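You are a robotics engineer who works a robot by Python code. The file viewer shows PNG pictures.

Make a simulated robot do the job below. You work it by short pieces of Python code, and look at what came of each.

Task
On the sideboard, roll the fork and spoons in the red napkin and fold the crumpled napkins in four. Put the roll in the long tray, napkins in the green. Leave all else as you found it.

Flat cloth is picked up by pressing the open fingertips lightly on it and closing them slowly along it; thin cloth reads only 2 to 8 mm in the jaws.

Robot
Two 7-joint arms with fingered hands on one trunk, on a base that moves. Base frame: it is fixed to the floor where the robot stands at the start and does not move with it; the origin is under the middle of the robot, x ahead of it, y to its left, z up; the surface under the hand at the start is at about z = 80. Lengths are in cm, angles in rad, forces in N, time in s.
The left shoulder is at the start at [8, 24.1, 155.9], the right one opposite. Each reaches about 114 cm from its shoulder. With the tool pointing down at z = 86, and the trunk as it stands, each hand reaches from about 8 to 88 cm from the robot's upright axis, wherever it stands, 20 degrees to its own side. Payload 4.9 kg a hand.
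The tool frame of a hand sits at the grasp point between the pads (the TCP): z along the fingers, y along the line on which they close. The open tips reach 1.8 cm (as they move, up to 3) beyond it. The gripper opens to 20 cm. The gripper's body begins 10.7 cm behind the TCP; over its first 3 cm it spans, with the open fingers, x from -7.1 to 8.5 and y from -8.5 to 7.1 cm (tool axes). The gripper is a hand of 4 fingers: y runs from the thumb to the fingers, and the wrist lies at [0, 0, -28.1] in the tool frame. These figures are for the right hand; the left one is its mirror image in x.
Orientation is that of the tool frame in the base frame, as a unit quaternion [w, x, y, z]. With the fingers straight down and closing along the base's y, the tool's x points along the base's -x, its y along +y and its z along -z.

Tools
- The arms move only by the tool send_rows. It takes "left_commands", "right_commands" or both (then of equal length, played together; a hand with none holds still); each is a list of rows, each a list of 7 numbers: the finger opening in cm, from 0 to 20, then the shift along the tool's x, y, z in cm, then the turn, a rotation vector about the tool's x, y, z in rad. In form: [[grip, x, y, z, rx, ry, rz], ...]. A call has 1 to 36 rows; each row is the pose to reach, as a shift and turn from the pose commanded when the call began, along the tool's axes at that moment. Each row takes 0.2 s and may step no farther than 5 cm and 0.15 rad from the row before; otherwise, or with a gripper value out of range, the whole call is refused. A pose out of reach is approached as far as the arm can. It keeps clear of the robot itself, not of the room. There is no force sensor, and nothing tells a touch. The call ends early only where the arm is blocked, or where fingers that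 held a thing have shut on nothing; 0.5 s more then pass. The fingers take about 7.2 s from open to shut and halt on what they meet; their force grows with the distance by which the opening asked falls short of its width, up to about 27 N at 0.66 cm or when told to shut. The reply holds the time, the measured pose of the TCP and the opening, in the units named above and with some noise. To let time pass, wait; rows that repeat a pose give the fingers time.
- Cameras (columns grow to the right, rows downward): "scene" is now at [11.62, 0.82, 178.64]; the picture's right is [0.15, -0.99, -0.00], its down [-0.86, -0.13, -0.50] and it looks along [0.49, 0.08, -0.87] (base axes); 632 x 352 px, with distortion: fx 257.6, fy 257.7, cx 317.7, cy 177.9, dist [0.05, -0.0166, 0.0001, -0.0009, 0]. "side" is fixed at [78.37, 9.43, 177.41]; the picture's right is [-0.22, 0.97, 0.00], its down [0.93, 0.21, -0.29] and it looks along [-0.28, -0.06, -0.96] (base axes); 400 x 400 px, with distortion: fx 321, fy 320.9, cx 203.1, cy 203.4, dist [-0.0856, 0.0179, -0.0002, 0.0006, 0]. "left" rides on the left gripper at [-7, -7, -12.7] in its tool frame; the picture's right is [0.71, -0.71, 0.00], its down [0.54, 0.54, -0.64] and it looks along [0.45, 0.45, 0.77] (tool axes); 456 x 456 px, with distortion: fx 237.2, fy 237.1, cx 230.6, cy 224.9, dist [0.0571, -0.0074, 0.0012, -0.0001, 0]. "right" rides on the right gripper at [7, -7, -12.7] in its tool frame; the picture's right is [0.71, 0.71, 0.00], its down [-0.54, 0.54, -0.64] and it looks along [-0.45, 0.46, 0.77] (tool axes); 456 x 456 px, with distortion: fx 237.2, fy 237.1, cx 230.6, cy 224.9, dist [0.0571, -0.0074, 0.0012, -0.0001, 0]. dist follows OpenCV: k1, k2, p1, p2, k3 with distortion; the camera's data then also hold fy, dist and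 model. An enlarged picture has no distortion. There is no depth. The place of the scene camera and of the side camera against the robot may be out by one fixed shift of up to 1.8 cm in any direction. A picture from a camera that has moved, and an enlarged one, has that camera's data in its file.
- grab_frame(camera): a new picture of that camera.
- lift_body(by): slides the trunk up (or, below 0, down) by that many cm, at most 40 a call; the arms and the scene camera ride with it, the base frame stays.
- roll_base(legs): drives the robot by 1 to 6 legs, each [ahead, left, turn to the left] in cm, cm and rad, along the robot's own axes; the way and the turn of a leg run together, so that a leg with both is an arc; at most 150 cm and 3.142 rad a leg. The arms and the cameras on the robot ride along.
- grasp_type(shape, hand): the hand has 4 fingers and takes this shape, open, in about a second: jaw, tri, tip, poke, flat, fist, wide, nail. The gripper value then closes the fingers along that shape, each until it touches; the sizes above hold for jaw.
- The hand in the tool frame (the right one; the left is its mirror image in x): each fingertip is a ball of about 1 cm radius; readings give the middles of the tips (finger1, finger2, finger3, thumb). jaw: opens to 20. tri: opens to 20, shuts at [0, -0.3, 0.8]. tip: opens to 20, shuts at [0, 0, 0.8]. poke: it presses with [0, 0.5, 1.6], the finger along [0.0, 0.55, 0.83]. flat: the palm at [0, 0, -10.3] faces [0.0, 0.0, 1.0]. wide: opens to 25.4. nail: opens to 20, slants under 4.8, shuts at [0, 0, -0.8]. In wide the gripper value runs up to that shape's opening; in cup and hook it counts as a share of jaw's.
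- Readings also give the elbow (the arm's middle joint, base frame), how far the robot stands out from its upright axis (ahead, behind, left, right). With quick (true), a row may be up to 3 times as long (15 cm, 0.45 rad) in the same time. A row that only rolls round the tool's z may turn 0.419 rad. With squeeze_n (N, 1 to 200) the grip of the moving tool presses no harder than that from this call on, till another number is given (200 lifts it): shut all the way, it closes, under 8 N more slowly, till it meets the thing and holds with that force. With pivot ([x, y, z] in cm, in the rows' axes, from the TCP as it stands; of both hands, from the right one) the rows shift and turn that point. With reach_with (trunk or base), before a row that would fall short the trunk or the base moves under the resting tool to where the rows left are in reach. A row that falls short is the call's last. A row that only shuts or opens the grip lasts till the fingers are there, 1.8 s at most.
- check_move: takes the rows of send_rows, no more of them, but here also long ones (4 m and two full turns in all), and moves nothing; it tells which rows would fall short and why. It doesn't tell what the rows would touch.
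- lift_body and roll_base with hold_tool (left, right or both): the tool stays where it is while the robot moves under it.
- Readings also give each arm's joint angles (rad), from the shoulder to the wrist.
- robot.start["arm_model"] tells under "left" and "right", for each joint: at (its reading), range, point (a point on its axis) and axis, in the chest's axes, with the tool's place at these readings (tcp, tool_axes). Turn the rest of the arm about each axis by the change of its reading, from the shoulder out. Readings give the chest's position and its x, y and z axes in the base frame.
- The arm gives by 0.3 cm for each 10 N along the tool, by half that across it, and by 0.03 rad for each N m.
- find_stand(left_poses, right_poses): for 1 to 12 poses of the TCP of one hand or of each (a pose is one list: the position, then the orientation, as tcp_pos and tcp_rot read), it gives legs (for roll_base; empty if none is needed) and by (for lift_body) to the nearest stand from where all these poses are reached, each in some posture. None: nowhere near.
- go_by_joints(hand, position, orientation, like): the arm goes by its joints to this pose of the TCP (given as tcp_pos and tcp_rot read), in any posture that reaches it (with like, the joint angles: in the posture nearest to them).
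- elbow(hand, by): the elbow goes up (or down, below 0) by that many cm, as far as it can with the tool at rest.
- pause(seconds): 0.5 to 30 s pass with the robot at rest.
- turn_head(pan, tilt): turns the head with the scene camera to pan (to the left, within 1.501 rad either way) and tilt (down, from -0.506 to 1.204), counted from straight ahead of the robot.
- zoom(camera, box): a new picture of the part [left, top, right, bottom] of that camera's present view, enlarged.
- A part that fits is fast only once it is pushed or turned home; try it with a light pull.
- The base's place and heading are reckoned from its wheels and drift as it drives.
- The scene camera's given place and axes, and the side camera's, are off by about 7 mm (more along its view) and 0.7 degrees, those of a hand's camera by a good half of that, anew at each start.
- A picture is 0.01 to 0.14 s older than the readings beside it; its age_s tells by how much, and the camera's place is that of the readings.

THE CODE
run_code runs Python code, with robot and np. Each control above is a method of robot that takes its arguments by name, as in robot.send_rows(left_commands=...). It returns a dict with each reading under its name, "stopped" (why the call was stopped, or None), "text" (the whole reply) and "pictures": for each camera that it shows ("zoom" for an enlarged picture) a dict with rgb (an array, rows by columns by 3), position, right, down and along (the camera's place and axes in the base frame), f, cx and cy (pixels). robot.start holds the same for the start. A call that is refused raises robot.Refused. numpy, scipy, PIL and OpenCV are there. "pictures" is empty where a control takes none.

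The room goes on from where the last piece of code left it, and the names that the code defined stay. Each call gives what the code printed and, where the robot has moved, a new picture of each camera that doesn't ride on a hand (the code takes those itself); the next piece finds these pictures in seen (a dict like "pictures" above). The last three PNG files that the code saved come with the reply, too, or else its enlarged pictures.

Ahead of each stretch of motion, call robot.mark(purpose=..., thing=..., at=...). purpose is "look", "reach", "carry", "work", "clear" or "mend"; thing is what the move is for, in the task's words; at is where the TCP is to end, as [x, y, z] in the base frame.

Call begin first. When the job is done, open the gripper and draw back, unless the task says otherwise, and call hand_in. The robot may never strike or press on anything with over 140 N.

Request:
begin()

```text
The code runs in /workdir/runs/start0.
time_s: 0.0
left_tcp_pos: [65.56, 14.56, 100.85]
left_tcp_rot: [-0.001, 0.0, 1.0, 0.001]
left_grip_width: 20.01
left_shape: jaw
left_fingertips: [[-10.98, 0.05, 0.82], [-0.06, 11.01, 0.82], [11.05, 0.02, 0.86], [-0.1, -11.01, 0.78]]
left_joint angles: [-1.065, 0.834, 1.477, 1.677, -0.838, -1.71, 1.049]
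left_elbow: [27.8, -3.1, 126.1]
right_tcp_pos: [58.35, -28.6, 104.02]
right_tcp_rot: [-0.001, 0.0, 1.0, 0.0]
right_grip_width: 20.01
right_shape: jaw
right_fingertips: [[10.85, -0.03, 0.87], [-0.05, 10.88, 0.77], [-10.91, -0.02, 0.76], [-0.06, -11.02, 0.79]]
right_joint angles: [1.15, 0.942, -1.679, 1.948, 0.944, -1.705, -0.784]
right_elbow: [26.4, -55.2, 129.2]
trunk travel left (down, up): [-57.6, 26.4]
robot x, y, heading: [-0.38, 0.13, -0.004]
stands out: [78.0, 30.0, 35.0, 65.0]
chest position: [0.63, -0.32, 155.85]
chest axes: [[1.0, 0.0, -0.004], [0.0001, 1.0, 0.002], [0.004, -0.002, 1.0]]
head pan, tilt: [0.148, 1.045]
at 0 s; pictures: scene, side
```

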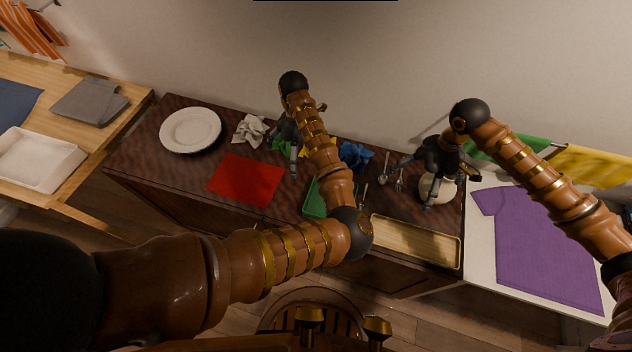

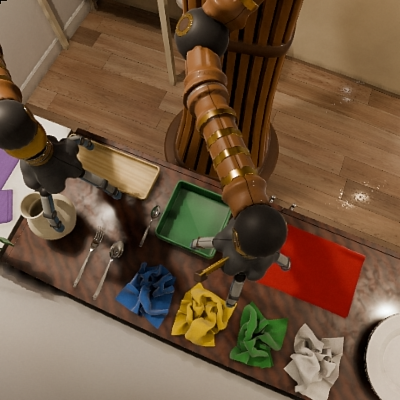

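```python
import json
print(robot.start.keys())
for k,v in robot.start['pictures'].items():
    print(k, {a:b for a,b in v.items() if a!='rgb'})
print(robot.start['arm_model'])
print(robot.start['text'])
from PIL import Image
def save(p,name):
    Image.fromarray(np.asarray(p['rgb']).astype(np.uint8)).save(name)
r=robot.zoom(camera='side',box=[0,120,200,320]); print({a:b for a,b in r['pictures']['zoom'].items() if a!='rgb'}, r['pictures']['zoom']['rgb'].shape); save(r['pictures']['zoom'],'z1.png')
r=robot.zoom(camera='side',box=[100,200,300,400]); save(r['pictures']['zoom'],'z2.png')
r=robot.zoom(camera='side',box=[200,200,400,400]); save(r['pictures']['zoom'],'z3.png')
```

```text
dict_keys(['stopped', 'text', 'time_s', 'left_tcp_pos', 'left_tcp_rot', 'left_grip_width', 'left_shape', 'left_fingertips', 'left_joint angles', 'left_elbow', 'right_tcp_pos', 'right_tcp_rot', 'right_grip_width', 'right_shape', 'right_fingertips', 'right_joint angles', 'right_elbow', 'trunk travel left (down, up)', 'robot x, y, heading', 'stands out', 'chest position', 'chest axes', 'head pan, tilt', 'pictures', 'arm_model'])
scene {'position': array([ 11.62,   0.82, 178.64]), 'right': array([ 0.1479, -0.989 , -0.0026]), 'down': array([-0.8573, -0.1269, -0.4989]), 'along': array([ 0.493 ,  0.076 , -0.8667]), 'f': 257.6, 'cx': 317.7, 'cy': 177.9, 'fy': 257.7, 'dist': array([ 0.05  , -0.0166,  0.0001, -0.0009,  0.    ]), 'model': 'radial', 'age_s': 0.034}
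right {'position': array([ 51.36, -35.57, 116.77]), 'right': array([-0.7063,  0.7079,  0.0015]), 'down': array([0.5436, 0.541 , 0.6418]), 'along': array([ 0.4535,  0.4542, -0.7669]), 'f': 237.2, 'cx': 230.6, 'cy': 224.9, 'fy': 237.1, 'dist': array([ 0.0571, -0.0074,  0.0012, -0.0001,  0.    ]), 'model': 'radial', 'age_s': 0.028}
left {'position': array([ 72.44,   7.52, 113.48]), 'right': array([-7.081e-01, -7.061e-01,  7.000e-04]), 'down': array([-0.5397,  0.5419,  0.6442]), 'along': array([-0.4553,  0.4559, -0.7648]), 'f': 237.2, 'cx': 230.6, 'cy': 224.9, 'fy': 237.1, 'dist': array([ 0.0571, -0.0074,  0.0012, -0.0001,  0.    ]), 'model': 'radial', 'age_s': 0.033}
side {'position': array([ 78.37,   9.43, 177.41]), 'right': array([-0.2226,  0.9749,  0.    ]), 'down': array([ 0.9331,  0.2131, -0.2896]), 'along': array([-0.2823, -0.0645, -0.9572]), 'f': 321.0, 'cx': 203.1, 'cy': 203.4, 'fy': 320.9, 'dist': array([-0.0856,  0.0179, -0.0002,  0.0006,  0.    ]), 'model': 'radial', 'age_s': 0.038}
{'left': {'at': [-1.06517, 0.83374, 1.4769, 1.67744, -0.83758, -1.7099, 1.04894], 'range': [[-1.8675, 1.8675], [-1.15192, 2.16421], [-2.56563, 2.56563], [0.03491, 2.56563], [-2.86234, 2.86234], [-2.00713, 2.00713], [-3.00197, 3.00197]], 'point': [[7.33, 24.43, 11.03], [7.37, 24.41, 0.0], [12.22, 15.7, -8.98], [27.26, -2.85, -29.64], [40.48, 1.19, -30.47], [64.55, 15.05, -26.46], [64.6, 15.03, -33.46]], 'axis': [[-0.004, 0.002, 1.0], [-0.8748, -0.4844, -0.0025], [-0.3614, 0.6491, 0.6694], [0.2391, -0.6294, 0.7394], [-0.8577, -0.4939, -0.1431], [0.4983, -0.867, 0.0061], [-0.0069, 0.003, 1.0]], 'slides': [False, False, False, False, False, False, False], 'tcp': [64.75, 14.97, -54.53], 'tool_axes': [[-1.0, 0.0003, -0.0069], [0.0003, 1.0, -0.003], [0.0069, -0.003, -1.0]]}, 'right': {'at':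 [1.15035, 0.943, -1.67918, 1.94726, 0.94457, -1.70501, -0.78295], 'range': [[-1.8675, 1.8675], [-1.15192, 2.16421], [-2.56563, 2.56563], [0.03491, 2.56563], [-2.86234, 2.86234], [-2.00713, 2.00713], [-3.00197, 3.00197]], 'point': [[7.33, -23.76, 11.12], [7.37, -23.78, 0.09], [11.83, -33.71, -7.75], [25.9, -54.95, -26.4], [37.74, -47.81, -26.98], [57.33, -28.07, -23.17], [57.38, -28.1, -30.17]], 'axis': [[0.004, -0.002, -1.0], [-0.9129, -0.4081, -0.0028], [0.3326, -0.74, -0.5846], [0.3338, -0.4873, 0.8069], [0.6979, 0.7031, 0.1359], [0.709, -0.7052, 0.0072], [0.0065, -0.0036, -1.0]], 'slides': [False, False, False, False, False, False, False], 'tcp': [57.52, -28.17, -51.24], 'tool_axes': [[-1.0, -0.0002, -0.0065], [-0.0002, 1.0, -0.0036], [0.0065, -0.0036, -1.0]]}}
time_s: 0.0
left_tcp_pos: [65.56, 14.56, 100.85]
left_tcp_rot: [-0.001, 0.0, 1.0, 0.001]
left_grip_width: 20.01
left_shape: jaw
left_fingertips: [[-10.98, 0.05, 0.82], [-0.06, 11.01, 0.82], [11.05, 0.02, 0.86], [-0.1, -11.01, 0.78]]
left_joint angles: [-1.065, 0.834, 1.477, 1.677, -0.838, -1.71, 1.049]
left_elbow: [27.8, -3.1, 126.1]
right_tcp_pos: [58.35, -28.6, 104.02]
right_tcp_rot: [-0.001, 0.0, 1.0, 0.0]
right_grip_width: 20.01
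right_shape: jaw
right_fingertips: [[10.85, -0.03, 0.87], [-0.05, 10.88, 0.77], [-10.91, -0.02, 0.76], [-0.06, -11.02, 0.79]]
right_joint angles: [1.15, 0.942, -1.679, 1.948, 0.944, -1.705, -0.784]
right_elbow: [26.4, -55.2, 129.2]
trunk travel left (down, up): [-57.6, 26.4]
robot x, y, heading: [-0.38, 0.13, -0.004]
stands out: [78.0, 30.0, 35.0, 65.0]
chest position: [0.63, -0.32, 155.85]
chest axes: [[1.0, 0.0, -0.004], [0.0001, 1.0, 0.002], [0.004, -0.002, 1.0]]
head pan, tilt: [0.148, 1.045]
{'position': array([ 78.37,   9.43, 177.41]), 'right': array([-0.2226,  0.9749,  0.    ]), 'down': array([ 0.9331,  0.2131, -0.2896]), 'along': array([-0.2823, -0.0645, -0.9572]), 'f': 612.5, 'cx': 405.7, 'cy': 166.2, 'age_s': 0.038} (400, 400, 3)
at 0 s; pictures: z1.png, z2.png, z3.png
```

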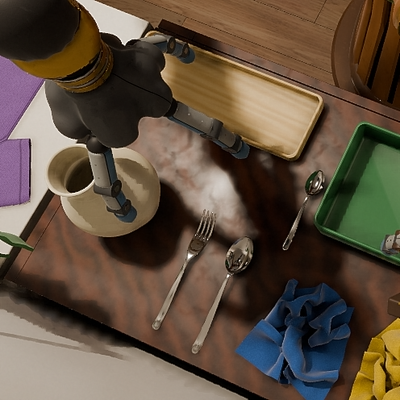

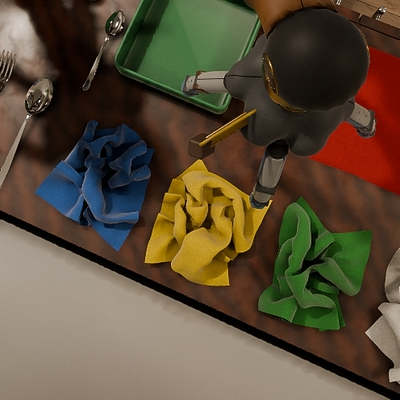

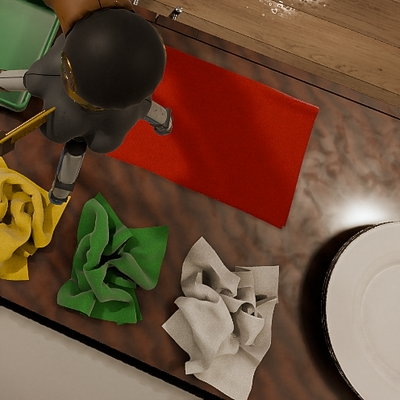

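```python
import cv2
def save(p,name,s=1):
    im=Image.fromarray(np.asarray(p['rgb']).astype(np.uint8))
    if s!=1: im=im.resize((int(im.width*s),int(im.height*s)),Image.LANCZOS)
    im.save(name)
def grab(c):
    r=robot.grab_frame(camera=c); return r['pictures'][c]
def zoom(c,box):
    return robot.zoom(camera=c,box=[int(b) for b in box])['pictures']['zoom']
L0=grab('left');R0=grab('right')
save(L0,'l.png',2);save(R0,'r.png',2)
S0=zoom('scene',[90,70,490,290]);print(S0['rgb'].shape);save(S0,'s.png',2)
```

```text
(351, 632, 3)
at 0 s; pictures: l.png, r.png, s.png
```

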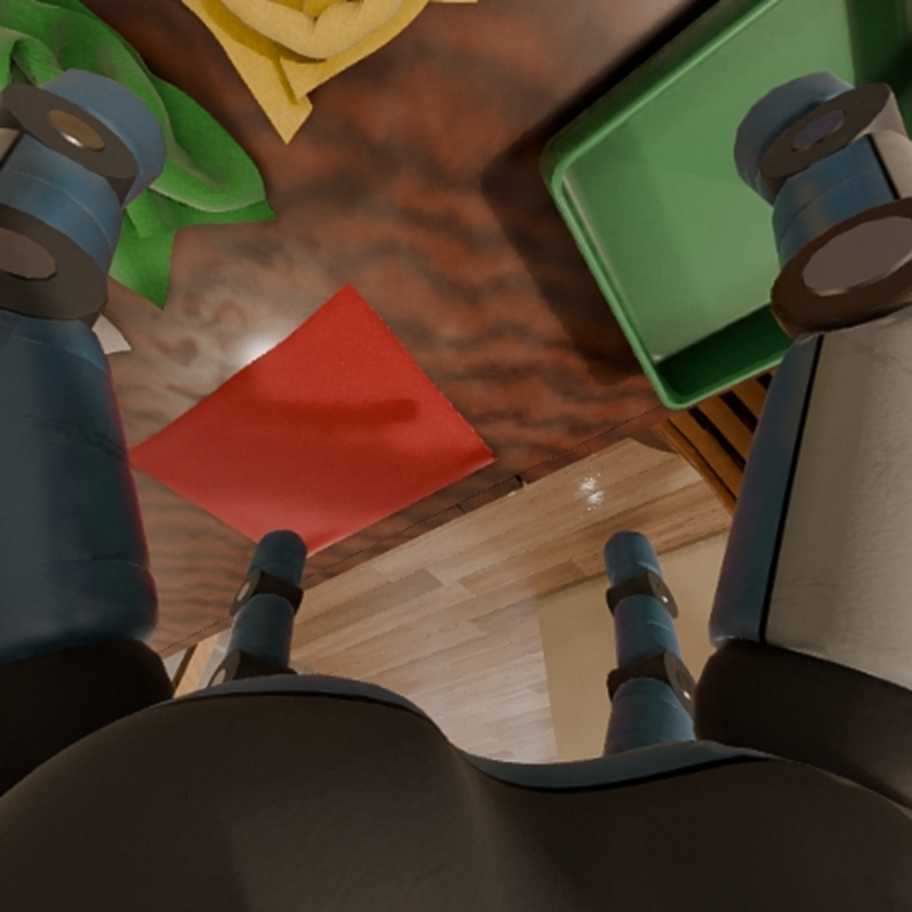

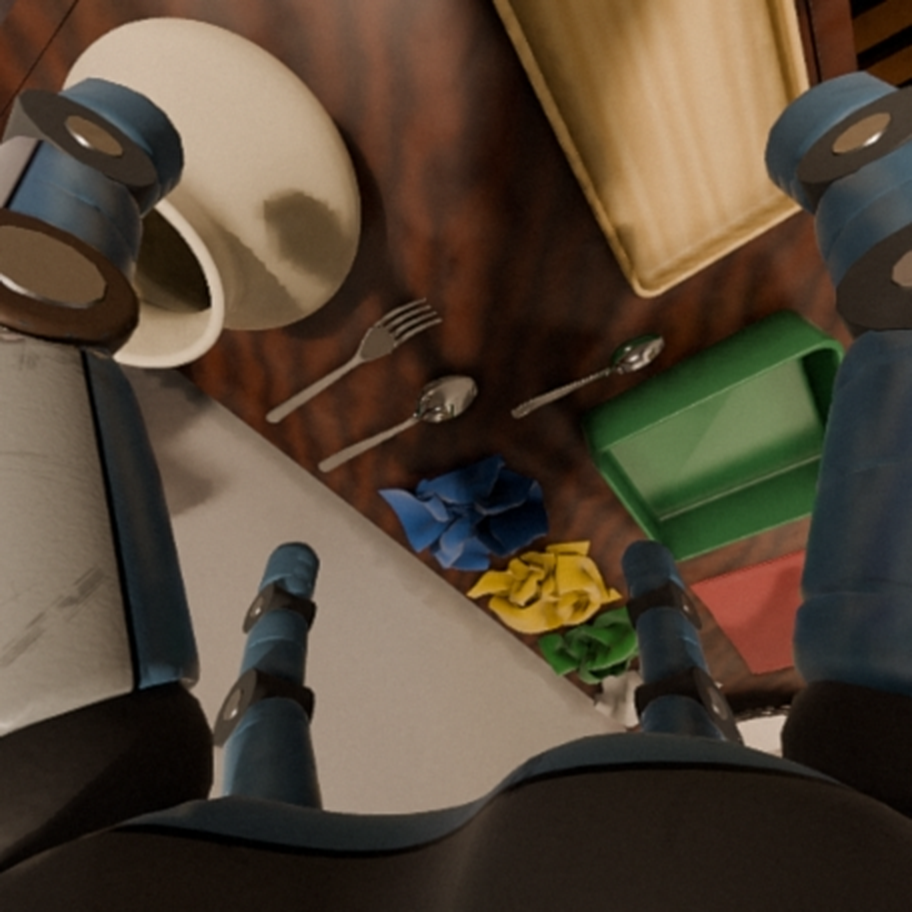

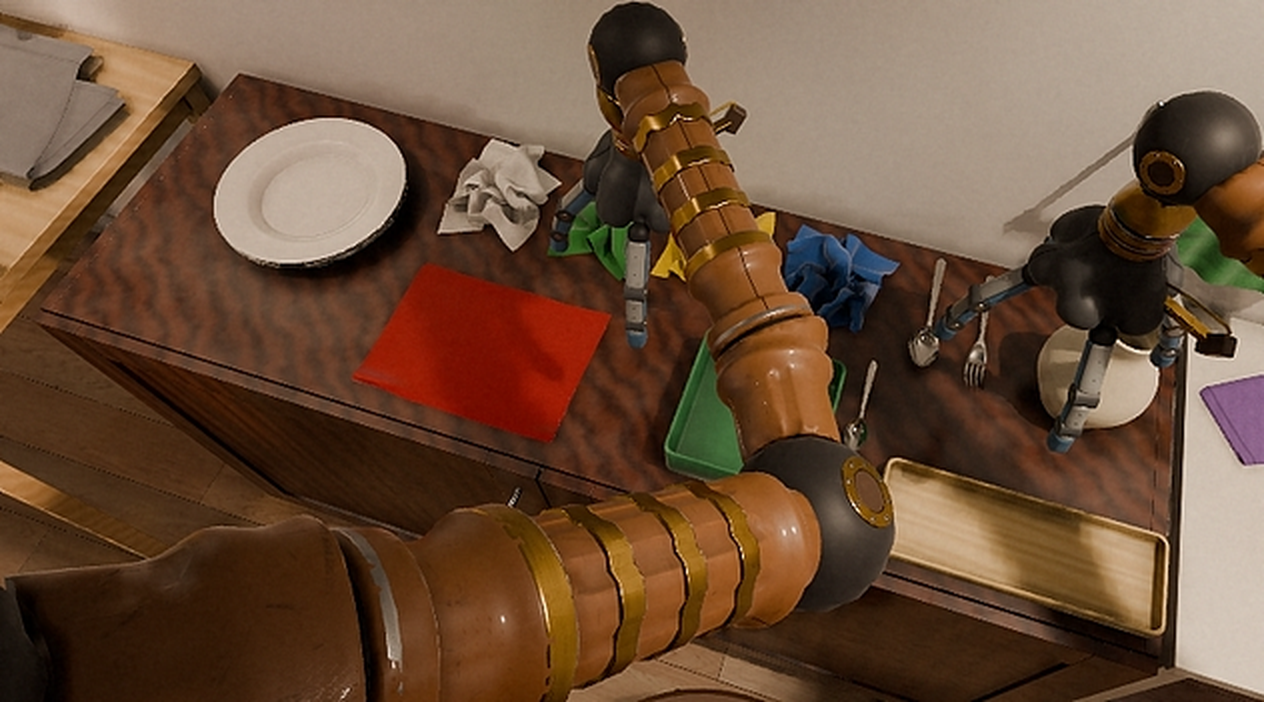

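```python
def Kd(p):
    K=np.array([[p['f'],0,p['cx']],[0,p.get('fy',p['f']),p['cy']],[0,0,1.]])
    d=np.array(p.get('dist',np.zeros(5)),float)
    return K,d
def Rm(p): return np.array([p['right'],p['down'],p['along']],float)
def ray(p,uv):
    K,d=Kd(p)
    n=cv2.undistortPointsIter(np.array([[uv]],float),K,d,None,None,(cv2.TERM_CRITERIA_COUNT|cv2.TERM_CRITERIA_EPS,50,1e-9))[0,0]
    v=Rm(p).T@np.array([n[0],n[1],1.]); return np.array(p['position'],float),v/np.linalg.norm(v)
def onz(p,uv,z):
    o,v=ray(p,uv); return o+v*(z-o[2])/v[2]
def proj(p,X):
    X=np.atleast_2d(np.array(X,float)); K,d=Kd(p)
    c=(X-p['position'])@Rm(p).T
    x=c[:,0]/c[:,2];y=c[:,1]/c[:,2];r2=x*x+y*y
    k=1+d[0]*r2+d[1]*r2**2+d[4]*r2**3
    xd=x*k+2*d[2]*x*y+d[3]*(r2+2*x*x); yd=y*k+d[2]*(r2+2*y*y)+2*d[3]*x*y
    uv=np.stack([K[0,0]*xd+K[0,2],K[1,1]*yd+K[1,2]],1)
    uv[(c[:,2]<=0.1)|(r2>3.2)]=-1000
    return uv
def tri(obs):
    A=np.zeros((3,3));b=np.zeros(3);rs=[]
    for p,uv in obs:
        o,v=ray(p,uv);M=np.eye(3)-np.outer(v,v);A+=M;b+=M@o;rs.append((o,M))
    X=np.linalg.solve(A,b)
    return X.round(2),[round(float(np.linalg.norm(M@(X-o))),2) for o,M in rs]
def ortho(p,x0,x1,y0,y1,z,s=10,grid=5):
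    # picture: up = +x, left = +y
    W=int((y1-y0)*s);H=int((x1-x0)*s)
    ys=y1-(np.arange(W)+.5)/s; xs=x1-(np.arange(H)+.5)/s
    Y,X=np.meshgrid(ys,xs)
    uv=proj(p,np.stack([X.ravel(),Y.ravel(),np.full(X.size,z)],1)).astype(np.float32)
    im=cv2.remap(np.asarray(p['rgb']).astype(np.uint8),uv[:,0].reshape(H,W),uv[:,1].reshape(H,W),cv2.INTER_CUBIC)
    if grid:
        ov=im.copy()
        for x in np.arange(np.ceil(x0/grid)*grid,x1,grid):
            r=int((x1-x)*s);cv2.line(ov,(0,r),(W,r),(255,255,255),1)
        for y in np.arange(np.ceil(y0/grid)*grid,y1,grid):
            c=int((y1-y)*s);cv2.line(ov,(c,0),(c,H),(255,255,255),1)
        im=cv2.addWeighted(ov,.25,im,.75,0)
        for x in np.arange(np.ceil(x0/grid)*grid,x1,grid):
            cv2.putText(im,'%g'%x,(2,int((x1-x)*s)-2),0,.4,(0,255,255),1)
        for y in np.arange(np.ceil(y0/grid)*grid,y1,grid):
            cv2.putText(im,'%g'%y,(int((y1-y)*s)+2,12),0,.4,(0,255,255),1)
    return im
def sv(im,name): Image.fromarray(im).save(name)
Z1=zoom('side',[0,120,200,320]);Z2=zoom('side',[100,200,300,400]);Z3=zoom('side',[200,200,400,400])
h=lambda u,v:((u+.5)/2-.5,(v+.5)/2-.5)
print('red far right',tri([(L0,h(350,284)),(S0,h(610,315))]))
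print('red near right',tri([(L0,h(496,459)),(S0,h(553,442))]))
print('red far left',tri([(L0,h(128,457)),(S0,h(427,263)),(Z3,(283,228))]))
print('red near left',tri([(S0,h(353,379)),(Z3,(319,108))]))
print('fork end',tri([(R0,h(270,419)),(Z1,(155,327))]))
print('spoon end',tri([(R0,h(321,468)),(Z1,(195,352)),(S0,h(941,260))]))
print('tsp end',tri([(R0,h(514,414)),(Z1,(285,249)),(S0,h(874,361))]))
sv(ortho(S0,25,90,-55,85,80,9),'o1.png')
sd=grab('side')
sv(ortho(sd,25,90,-55,85,80,9),'o2.png')
```

```text
red far right (array([69.33, 23.31, 80.64]), [1.36, 1.36])
red near right (array([49.84, 26.81, 80.53]), [1.04, 1.04])
red far left (array([74.38, 52.16, 79.18]), [1.36, 1.45, 0.23])
red near left (array([55.08, 55.83, 80.6 ]), [0.54, 0.54])
fork end (array([ 83.52, -29.28,  79.52]), [0.1, 0.1])
spoon end (array([ 86.04, -21.67,  79.6 ]), [0.67, 0.51, 1.06])
tsp end (array([ 67.48, -12.67,  79.69]), [0.93, 0.26, 1.08])
at 0 s; pictures: o1.png, o2.png
```

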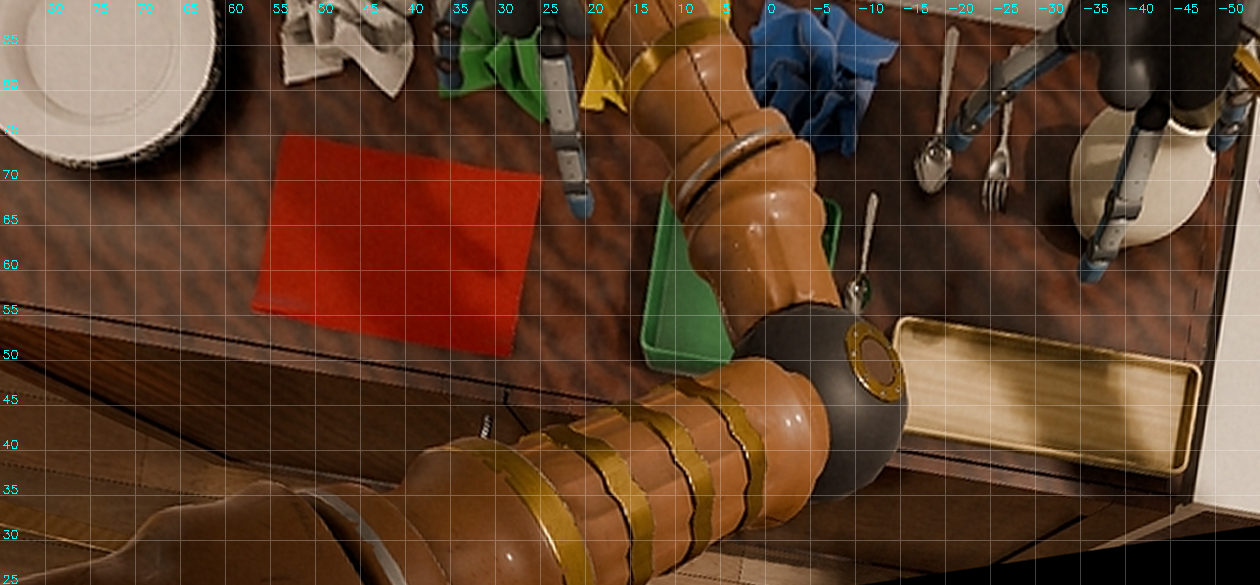

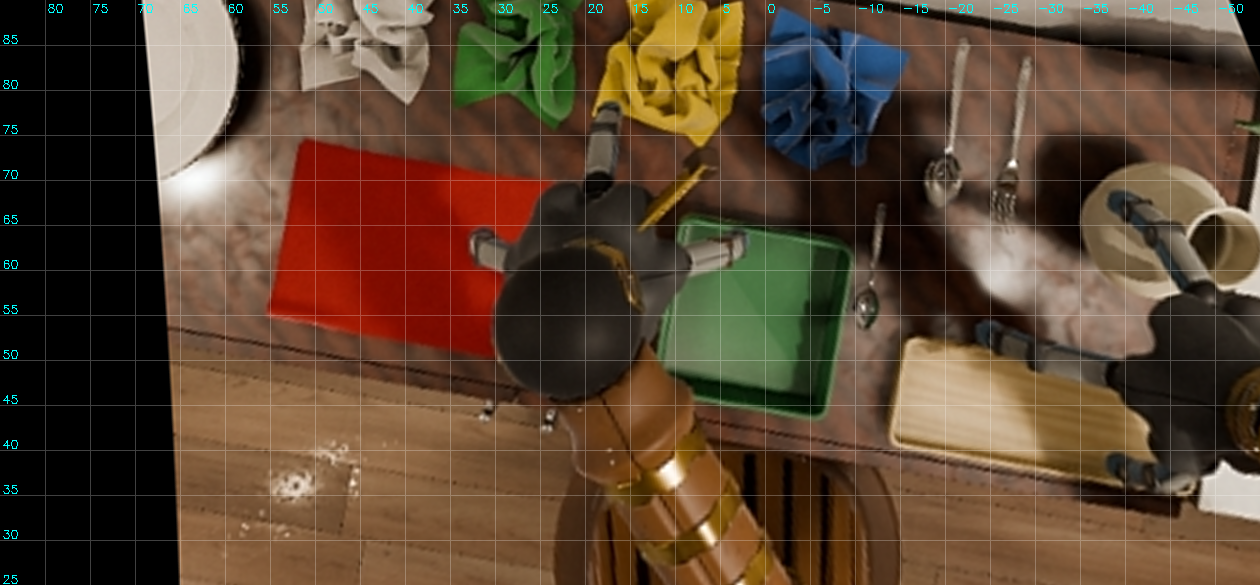

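```python
def tile(ims,n):
    H=max(i.shape[0] for i in ims);W=max(i.shape[1] for i in ims)
    rows=(len(ims)+n-1)//n
    o=np.zeros((rows*H,n*W,3),np.uint8)
    for k,i in enumerate(ims):
        o[(k//n)*H:(k//n)*H+i.shape[0],(k%n)*W:(k%n)*W+i.shape[1]]=i
    return o
def up(p,s=1.5): 
    return cv2.resize(np.asarray(p['rgb']).astype(np.uint8),None,fx=s,fy=s,interpolation=cv2.INTER_CUBIC)
def gam(im,g=0.7): return (255*(im/255.)**g).astype(np.uint8)
ims=[gam(up(zoom('side',[c[0]-40,c[1]-40,c[0]+40,c[1]+40]))) for c in [(147,293),(203,314),(258,335),(314,360)]]
sv(tile(ims,2),'a.png')
ims=[gam(up(zoom('side',b))) for b in [[60,220,150,310],[125,190,195,260],[150,170,250,270],[250,205,370,325]]]
sv(tile(ims,2),'b.png')
sv(tile([gam(up(zoom('right',b),1.3)) for b in [[125,135,245,255],[240,140,350,250],[185,215,295,325],[280,140,440,300]]],2),'c.png')
```

```text
at 0 s; pictures: a.png, b.png, c.png
```

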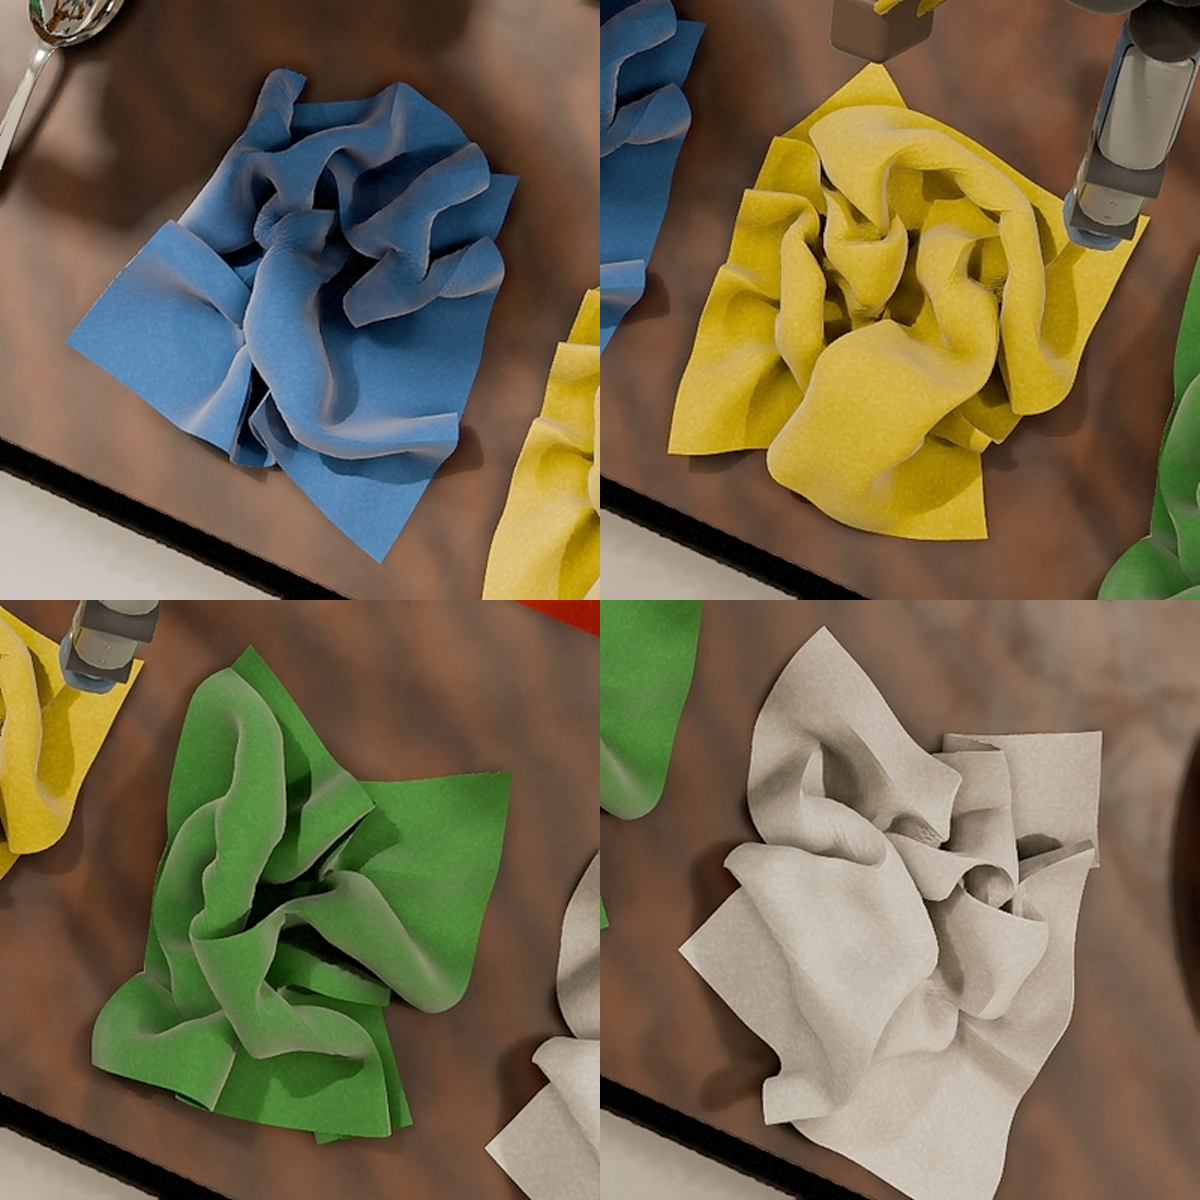

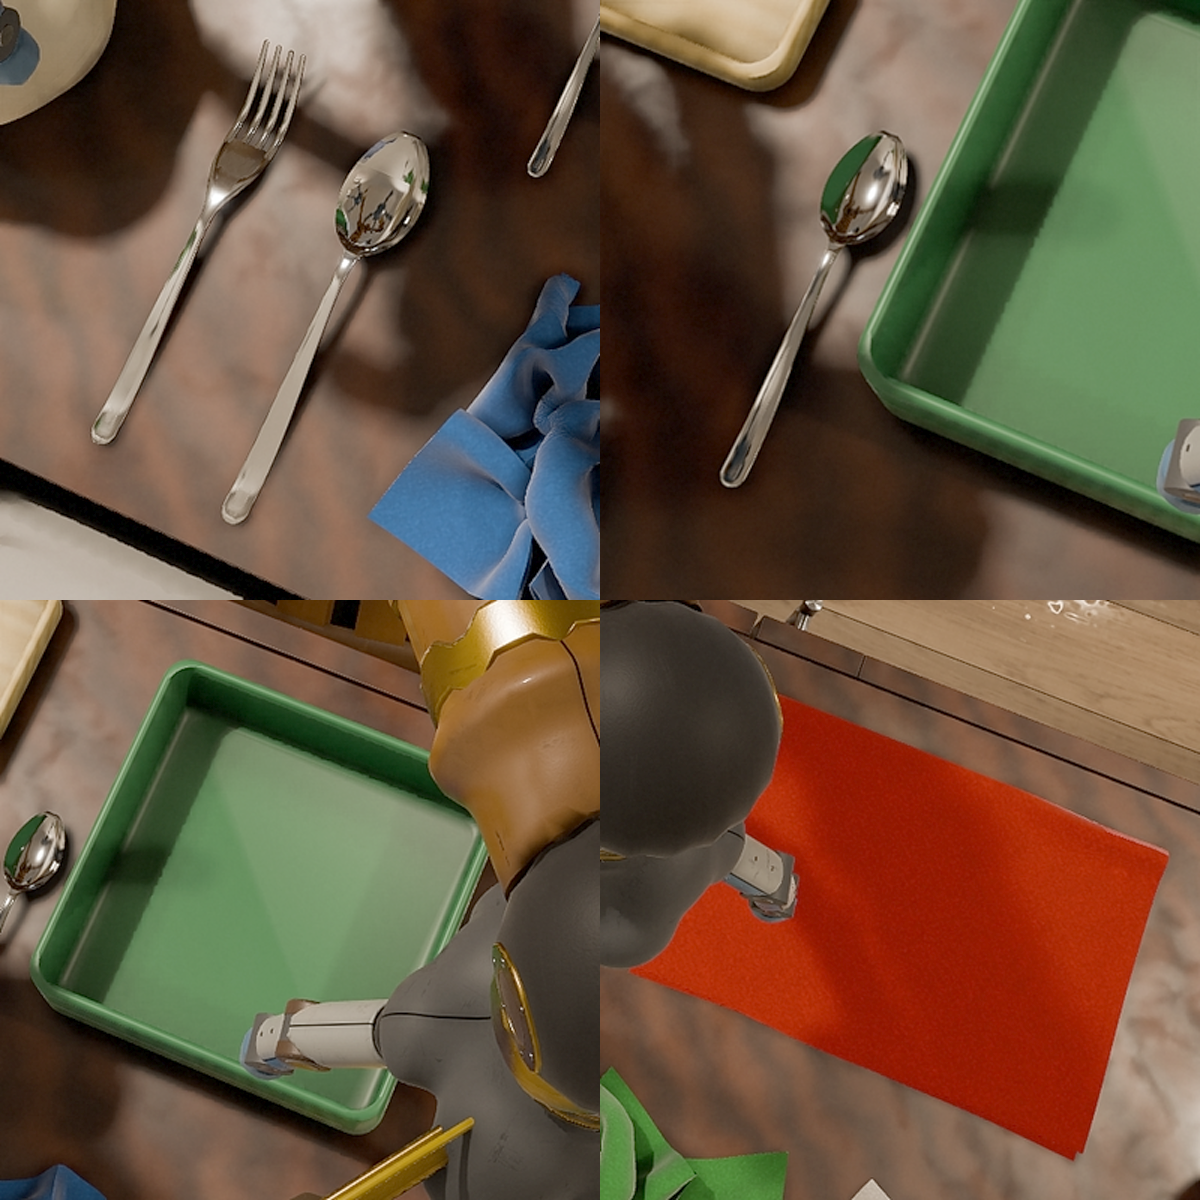

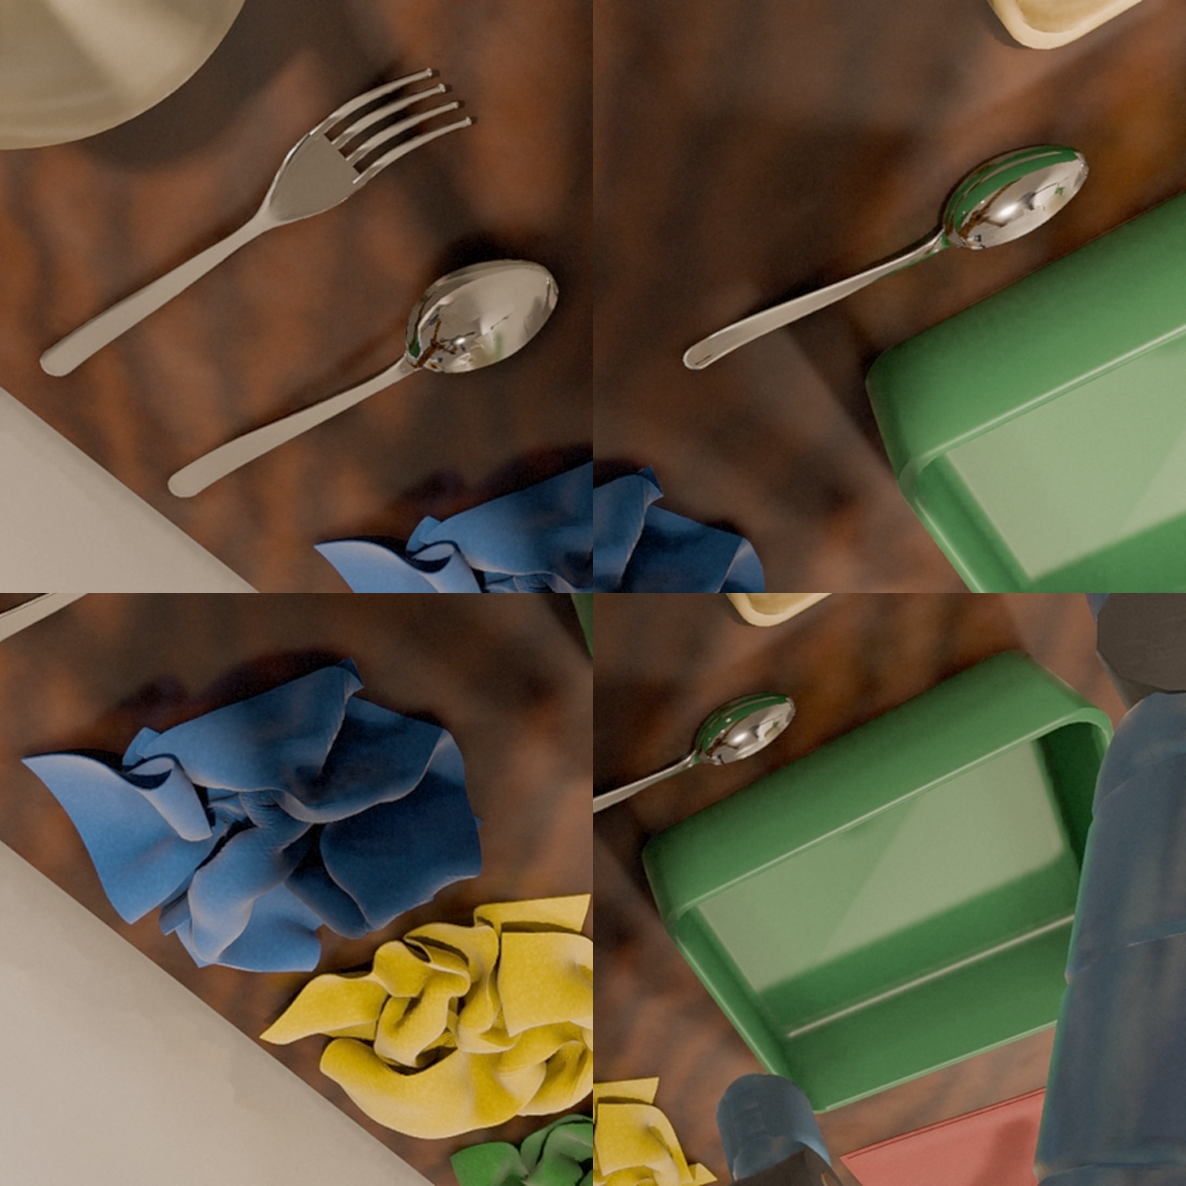

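```python
YAW=-0.169
EV=np.array([np.cos(YAW),np.sin(YAW),0]);EU=np.array([-np.sin(YAW),np.cos(YAW),0]);EZ=np.array([0,0,1.])
RT=np.array([EV,EU,EZ]).T   # table frame (v,u,z) -> base
def T2B(p): return RT@np.array(p,float)
def B2T(p): return RT.T@np.array(p,float)
def totab(p):
    q=dict(p)
    for k in ['position','right','down','along']: q[k]=B2T(p[k])
    return q
sv(gam(ortho(totab(sd),35,100,-50,80,79.7,10)),'o2.png')
sv(tile([gam(up(zoom('side',[0,160,110,270]))),gam(up(zoom('side',[330,235,375,280]))),gam(up(zoom('side',[325,290,365,330]))),gam(up(zoom('left',[215,200,265,250]),1.3))],2),'a.png')
sv(gam(up(zoom('scene',[380,110,500,230]),2)),'b.png')
```

```text
at 0 s; pictures: o2.png, a.png, b.png
```

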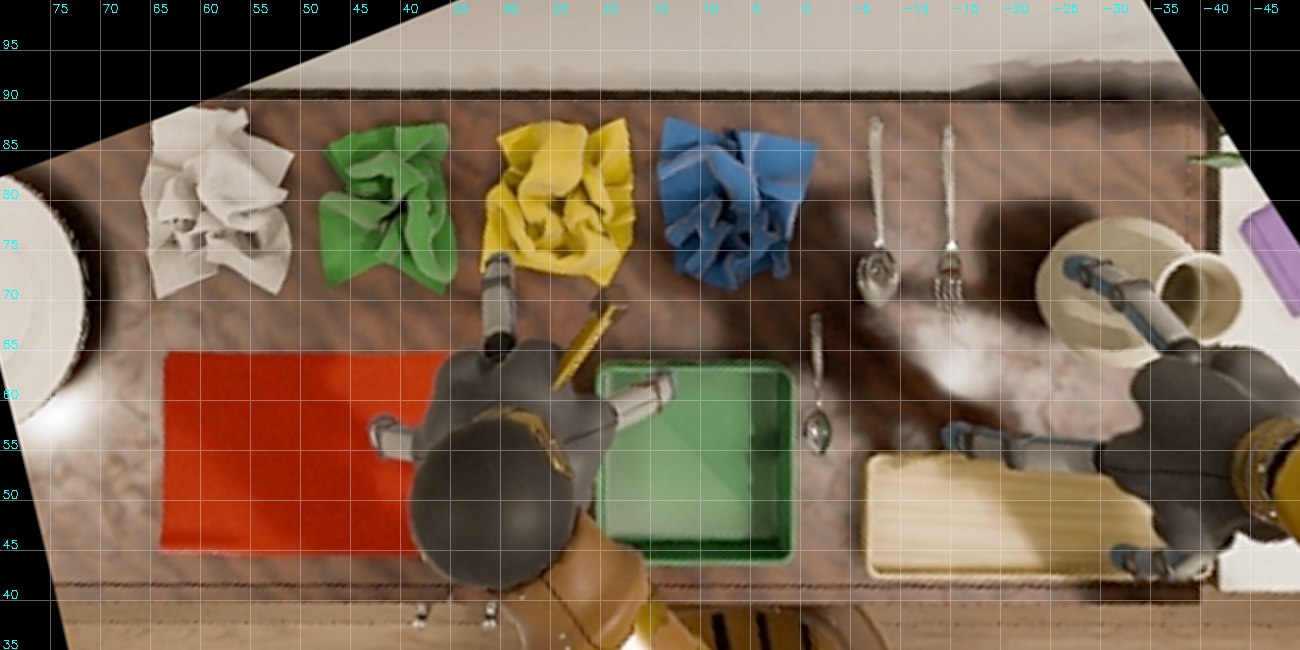

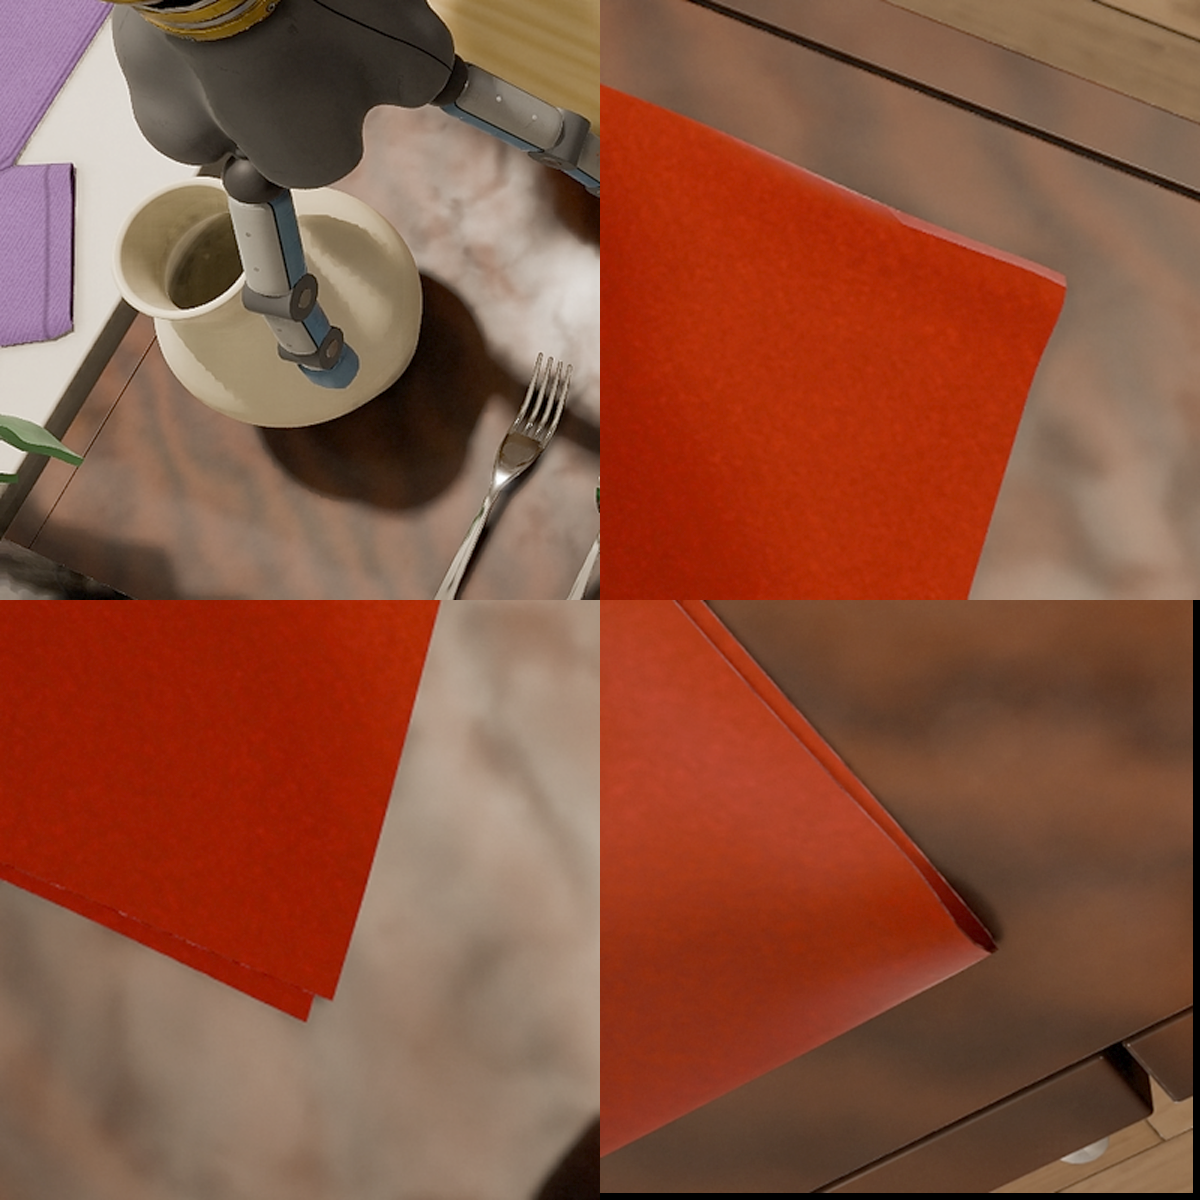

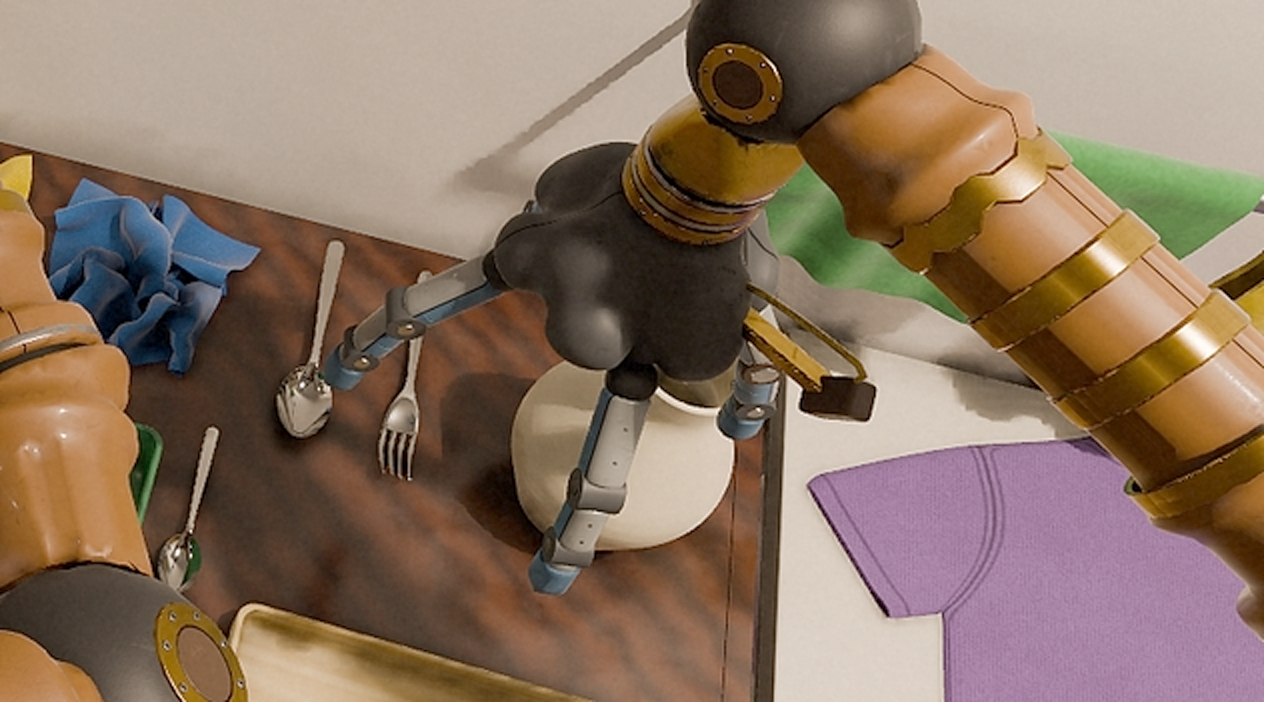

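```python
from scipy.spatial.transform import Rotation as Ro, Slerp
from scipy.optimize import least_squares
AM=robot.start['arm_model']
def fk(hand,q):
    m=AM[hand];R=np.eye(3);t=np.zeros(3);pts=[]
    for i in range(7):
        a=np.array(m['axis'][i]);a=a/np.linalg.norm(a);p=np.array(m['point'][i])
        pts.append(R@p+t)
        Ri=Ro.from_rotvec(a*(q[i]-m['at'][i])).as_matrix()
        t=t+R@(p-Ri@p);R=R@Ri
    return R@np.array(m['tcp'])+t, R@np.array(m['tool_axes']).T, pts
def ik(hand,p,R,q0,w=0.3):
    rg=np.array(AM[hand]['range'])
    def f(q):
        a,b,_=fk(hand,q)
        return np.r_[a-p,30*Ro.from_matrix(b@R.T).as_rotvec(),w*(q-q0)]
    s=least_squares(f,np.clip(q0,rg[:,0]+.02,rg[:,1]-.02),bounds=(rg[:,0]+.01,rg[:,1]-.01))
    return s.x,np.linalg.norm(s.fun[:6])
def Rdown(yaw,tv=0,tu=0):
    # yaw=0: tool y along +u (thumb on the right), x along -v. tv: hand leans to +v (wall), tu: hand leans to +u (left)
    R0=np.array([[-1,0,0],[0,1,0],[0,0,-1.]]).T
    return Ro.from_rotvec([-tu,tv,0]).as_matrix()@Ro.from_rotvec([0,0,yaw]).as_matrix()@R0
qn=np.array([1.15,0.942,-1.679,1.948,0.944,-1.705,-0.784])
st=np.array([3.6,40,146.])
for hand,p,y in [('right',(75,-14.7,80),0),('right',(50,49,80),np.pi/2),('right',(50,49,80),-np.pi/2),('right',(48,-23,83),np.pi/2),('right',(48,-23,83),-np.pi/2),('right',(85,10,81),0),('right',(85,50,81),0),('right',(45,38,81),0),
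                 ('left',(45,62,81),np.pi),('left',(45,62,81),0),('left',(85,62,81),np.pi),('left',(72,15,81),np.pi),('left',(45,62,81),np.pi/2),('left',(45,62,81),-np.pi/2),('left',(48,75,102),np.pi)]:
    q,e=ik(hand,np.array(p)-st,Rdown(y),qn)
    print(hand,p,round(y,2),q.round(2),round(e,2),'elbow',(fk(hand,q)[2][3]+st).round(0))
sv(tile([gam(up(zoom('side',[240,0,400,160]))),gam(up(zoom('side',[300,70,400,230])))],2),'a.png')
```

```text
right (75, -14.7, 80) 0 [ 0.96  1.   -1.53  0.93  1.08 -1.27 -1.54] 0.01 elbow [ 36. -12. 122.]
right (50, 49, 80) 1.57 [ 0.33  0.9  -1.87  1.68  0.86 -1.41 -1.62] 0.0 elbow [ 45.   9. 117.]
right (50, 49, 80) -1.57 [ 0.38  0.39 -1.4   1.68  0.39 -1.74  1.07] 0.01 elbow [ 29.  13. 105.]
right (48, -23, 83) 1.57 [ 1.66  1.24 -2.06  1.66  1.16 -1.14 -2.97] 0.01 elbow [ 11. -26. 130.]
right (48, -23, 83) -1.57 [ 1.83  0.71 -1.6   1.66  0.71 -1.62 -0.18] 0.0 elbow [  8. -13. 112.]
right (85, 10, 81) 0 [ 0.49  1.03 -1.46  0.76  1.11 -1.26 -1.26] 0.02 elbow [ 47.   2. 124.]
right (85, 50, 81) 0 [-0.33  1.11 -1.33  0.2   1.24 -1.12 -1.03] 2.3 elbow [ 48.  33. 127.]
right (45, 38, 81) 0 [ 0.91  0.59 -1.99  1.96  0.54 -1.68 -0.36] 0.0 elbow [ 28.  -0. 108.]
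left (45, 62, 81) 3.14 [ 1.37  0.86 -2.21  2.09  0.65 -1.51 -0.57] 0.0 elbow [ 21.  95. 115.]
left (45, 62, 81) 0 [ 0.68  1.49 -2.56  2.09  0.85 -0.83 -2.97] 0.01 elbow [ 47.  91. 139.]
left (85, 62, 81) 3.14 [ 0.39  1.02 -1.46  0.78  1.1  -1.27 -1.14] 0.02 elbow [ 48.  75. 123.]
left (72, 15, 81) 3.14 [-0.55  1.1  -1.35  0.24  1.24 -1.16 -0.76] 0.31 elbow [ 43.  40. 127.]
left (45, 62, 81) 1.57 [ 1.06  1.17 -2.32  2.09  0.81 -1.22 -1.81] 0.01 elbow [ 33.  98. 126.]
left (45, 62, 81) -1.57 [ 1.7   0.57 -2.22  2.09  0.45 -1.71  0.67] 0.01 elbow [ 12.  86. 107.]
left (48, 75, 102) 3.14 [ 1.51  1.03 -1.76  2.33  1.05 -1.81 -0.76] 0.0 elbow [ 17. 102. 122.]
at 0 s; pictures: a.png
```

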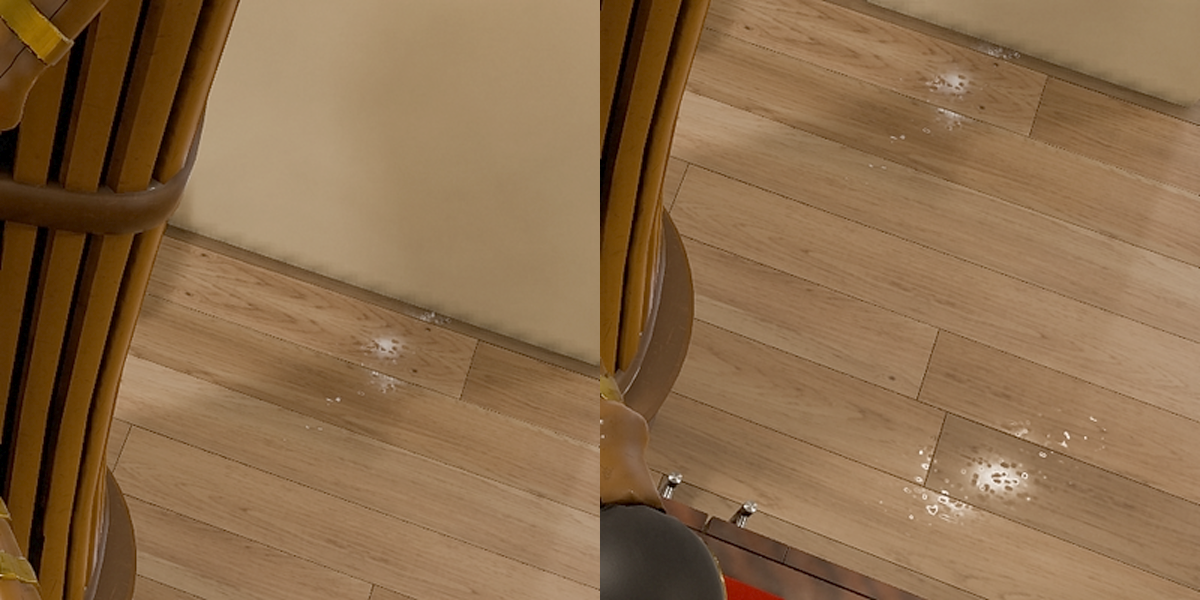

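```python
print('rear wall',B2T(onz(sd,(284,62),0)),B2T(onz(sd,(398,103),0)))
SIDE0=sd
tgt=T2B([3,40,0]); d=tgt[:2]-np.array([-0.38,0.13]); th=YAW+0.004
a=-(-0.004+th/2); leg=np.array([[np.cos(a),-np.sin(a)],[np.sin(a),np.cos(a)]])@d
print(tgt,leg,th)
robot.mark(purpose='reach',thing='fork, spoons and red napkin',at=[float(x) for x in T2B([61.5,11.4,104])])
r=robot.roll_base(legs=[[float(leg[0]),float(leg[1]),float(th)]]);print(r['text'])
r=robot.lift_body(by=-13,hold_tool='both');print(r['text'])
last=r
```

```text
rear wall [-88.25849822  14.19329048   0.        ] [-88.05851721  94.84731818   0.        ]
[ 9.68512756 38.92554822  0.        ] [ 6.67586449 39.52004792] -0.165
time_s: 3.1
left_tcp_pos: [77.44, 42.58, 100.86]
left_tcp_rot: [-0.001, 0.084, 0.996, 0.001]
left_grip_width: 20.01
left_shape: jaw
left_fingertips: [[-10.98, 0.05, 0.82], [-0.06, 11.01, 0.82], [11.05, 0.02, 0.86], [-0.1, -11.01, 0.78]]
left_joint angles: [-1.065, 0.834, 1.477, 1.677, -0.84, -1.71, 1.049]
left_elbow: [37.2, 31.4, 126.1]
right_tcp_pos: [63.12, 1.23, 104.03]
right_tcp_rot: [-0.001, 0.084, 0.996, 0.0]
right_grip_width: 20.01
right_shape: jaw
right_fingertips: [[10.85, -0.03, 0.87], [-0.05, 10.88, 0.77], [-10.91, -0.02, 0.76], [-0.06, -11.02, 0.79]]
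right_joint angles: [1.15, 0.942, -1.679, 1.946, 0.946, -1.705, -0.784]
right_elbow: [27.2, -19.7, 129.2]
trunk travel left (down, up): [-57.6, 26.4]
robot x, y, heading: [10.49, 38.93, -0.167]
stands out: [78.0, 30.0, 35.0, 65.0]
chest position: [10.96, 38.83, 155.85]
chest axes: [[0.9859, -0.1673, -0.0042], [0.1673, 0.9859, 0.0013], [0.0039, -0.002, 1.0]]
head pan, tilt: [0.148, 1.045]
time_s: 5.5
left_tcp_pos: [77.43, 42.48, 100.99]
left_tcp_rot: [-0.001, 0.085, 0.996, 0.001]
left_grip_width: 20.01
left_shape: jaw
left_fingertips: [[-10.98, 0.05, 0.82], [-0.06, 11.01, 0.82], [11.05, 0.02, 0.86], [-0.1, -11.01, 0.78]]
left_joint angles: [-1.025, 0.951, 1.332, 1.819, -0.991, -1.904, 0.953]
left_elbow: [39.7, 28.7, 117.8]
right_tcp_pos: [63.13, 1.14, 104.1]
right_tcp_rot: [-0.002, 0.084, 0.996, 0.001]
right_grip_width: 20.01
right_shape: jaw
right_fingertips: [[10.85, -0.03, 0.87], [-0.05, 10.88, 0.77], [-10.91, -0.02, 0.76], [-0.06, -11.02, 0.79]]
right_joint angles: [1.087, 1.056, -1.473, 2.068, 1.143, -1.885, -0.684]
right_elbow: [30.3, -21.9, 121.4]
trunk travel left (down, up): [-44.6, 39.4]
robot x, y, heading: [10.49, 38.91, -0.169]
stands out: [78.0, 30.0, 35.0, 66.0]
chest position: [10.9, 38.71, 143.0]
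chest axes: [[0.9858, -0.1676, -0.0043], [0.1676, 0.9858, 0.0022], [0.0039, -0.0029, 1.0]]
head pan, tilt: [0.148, 1.045]
at 6 s; pictures: scene, side
```

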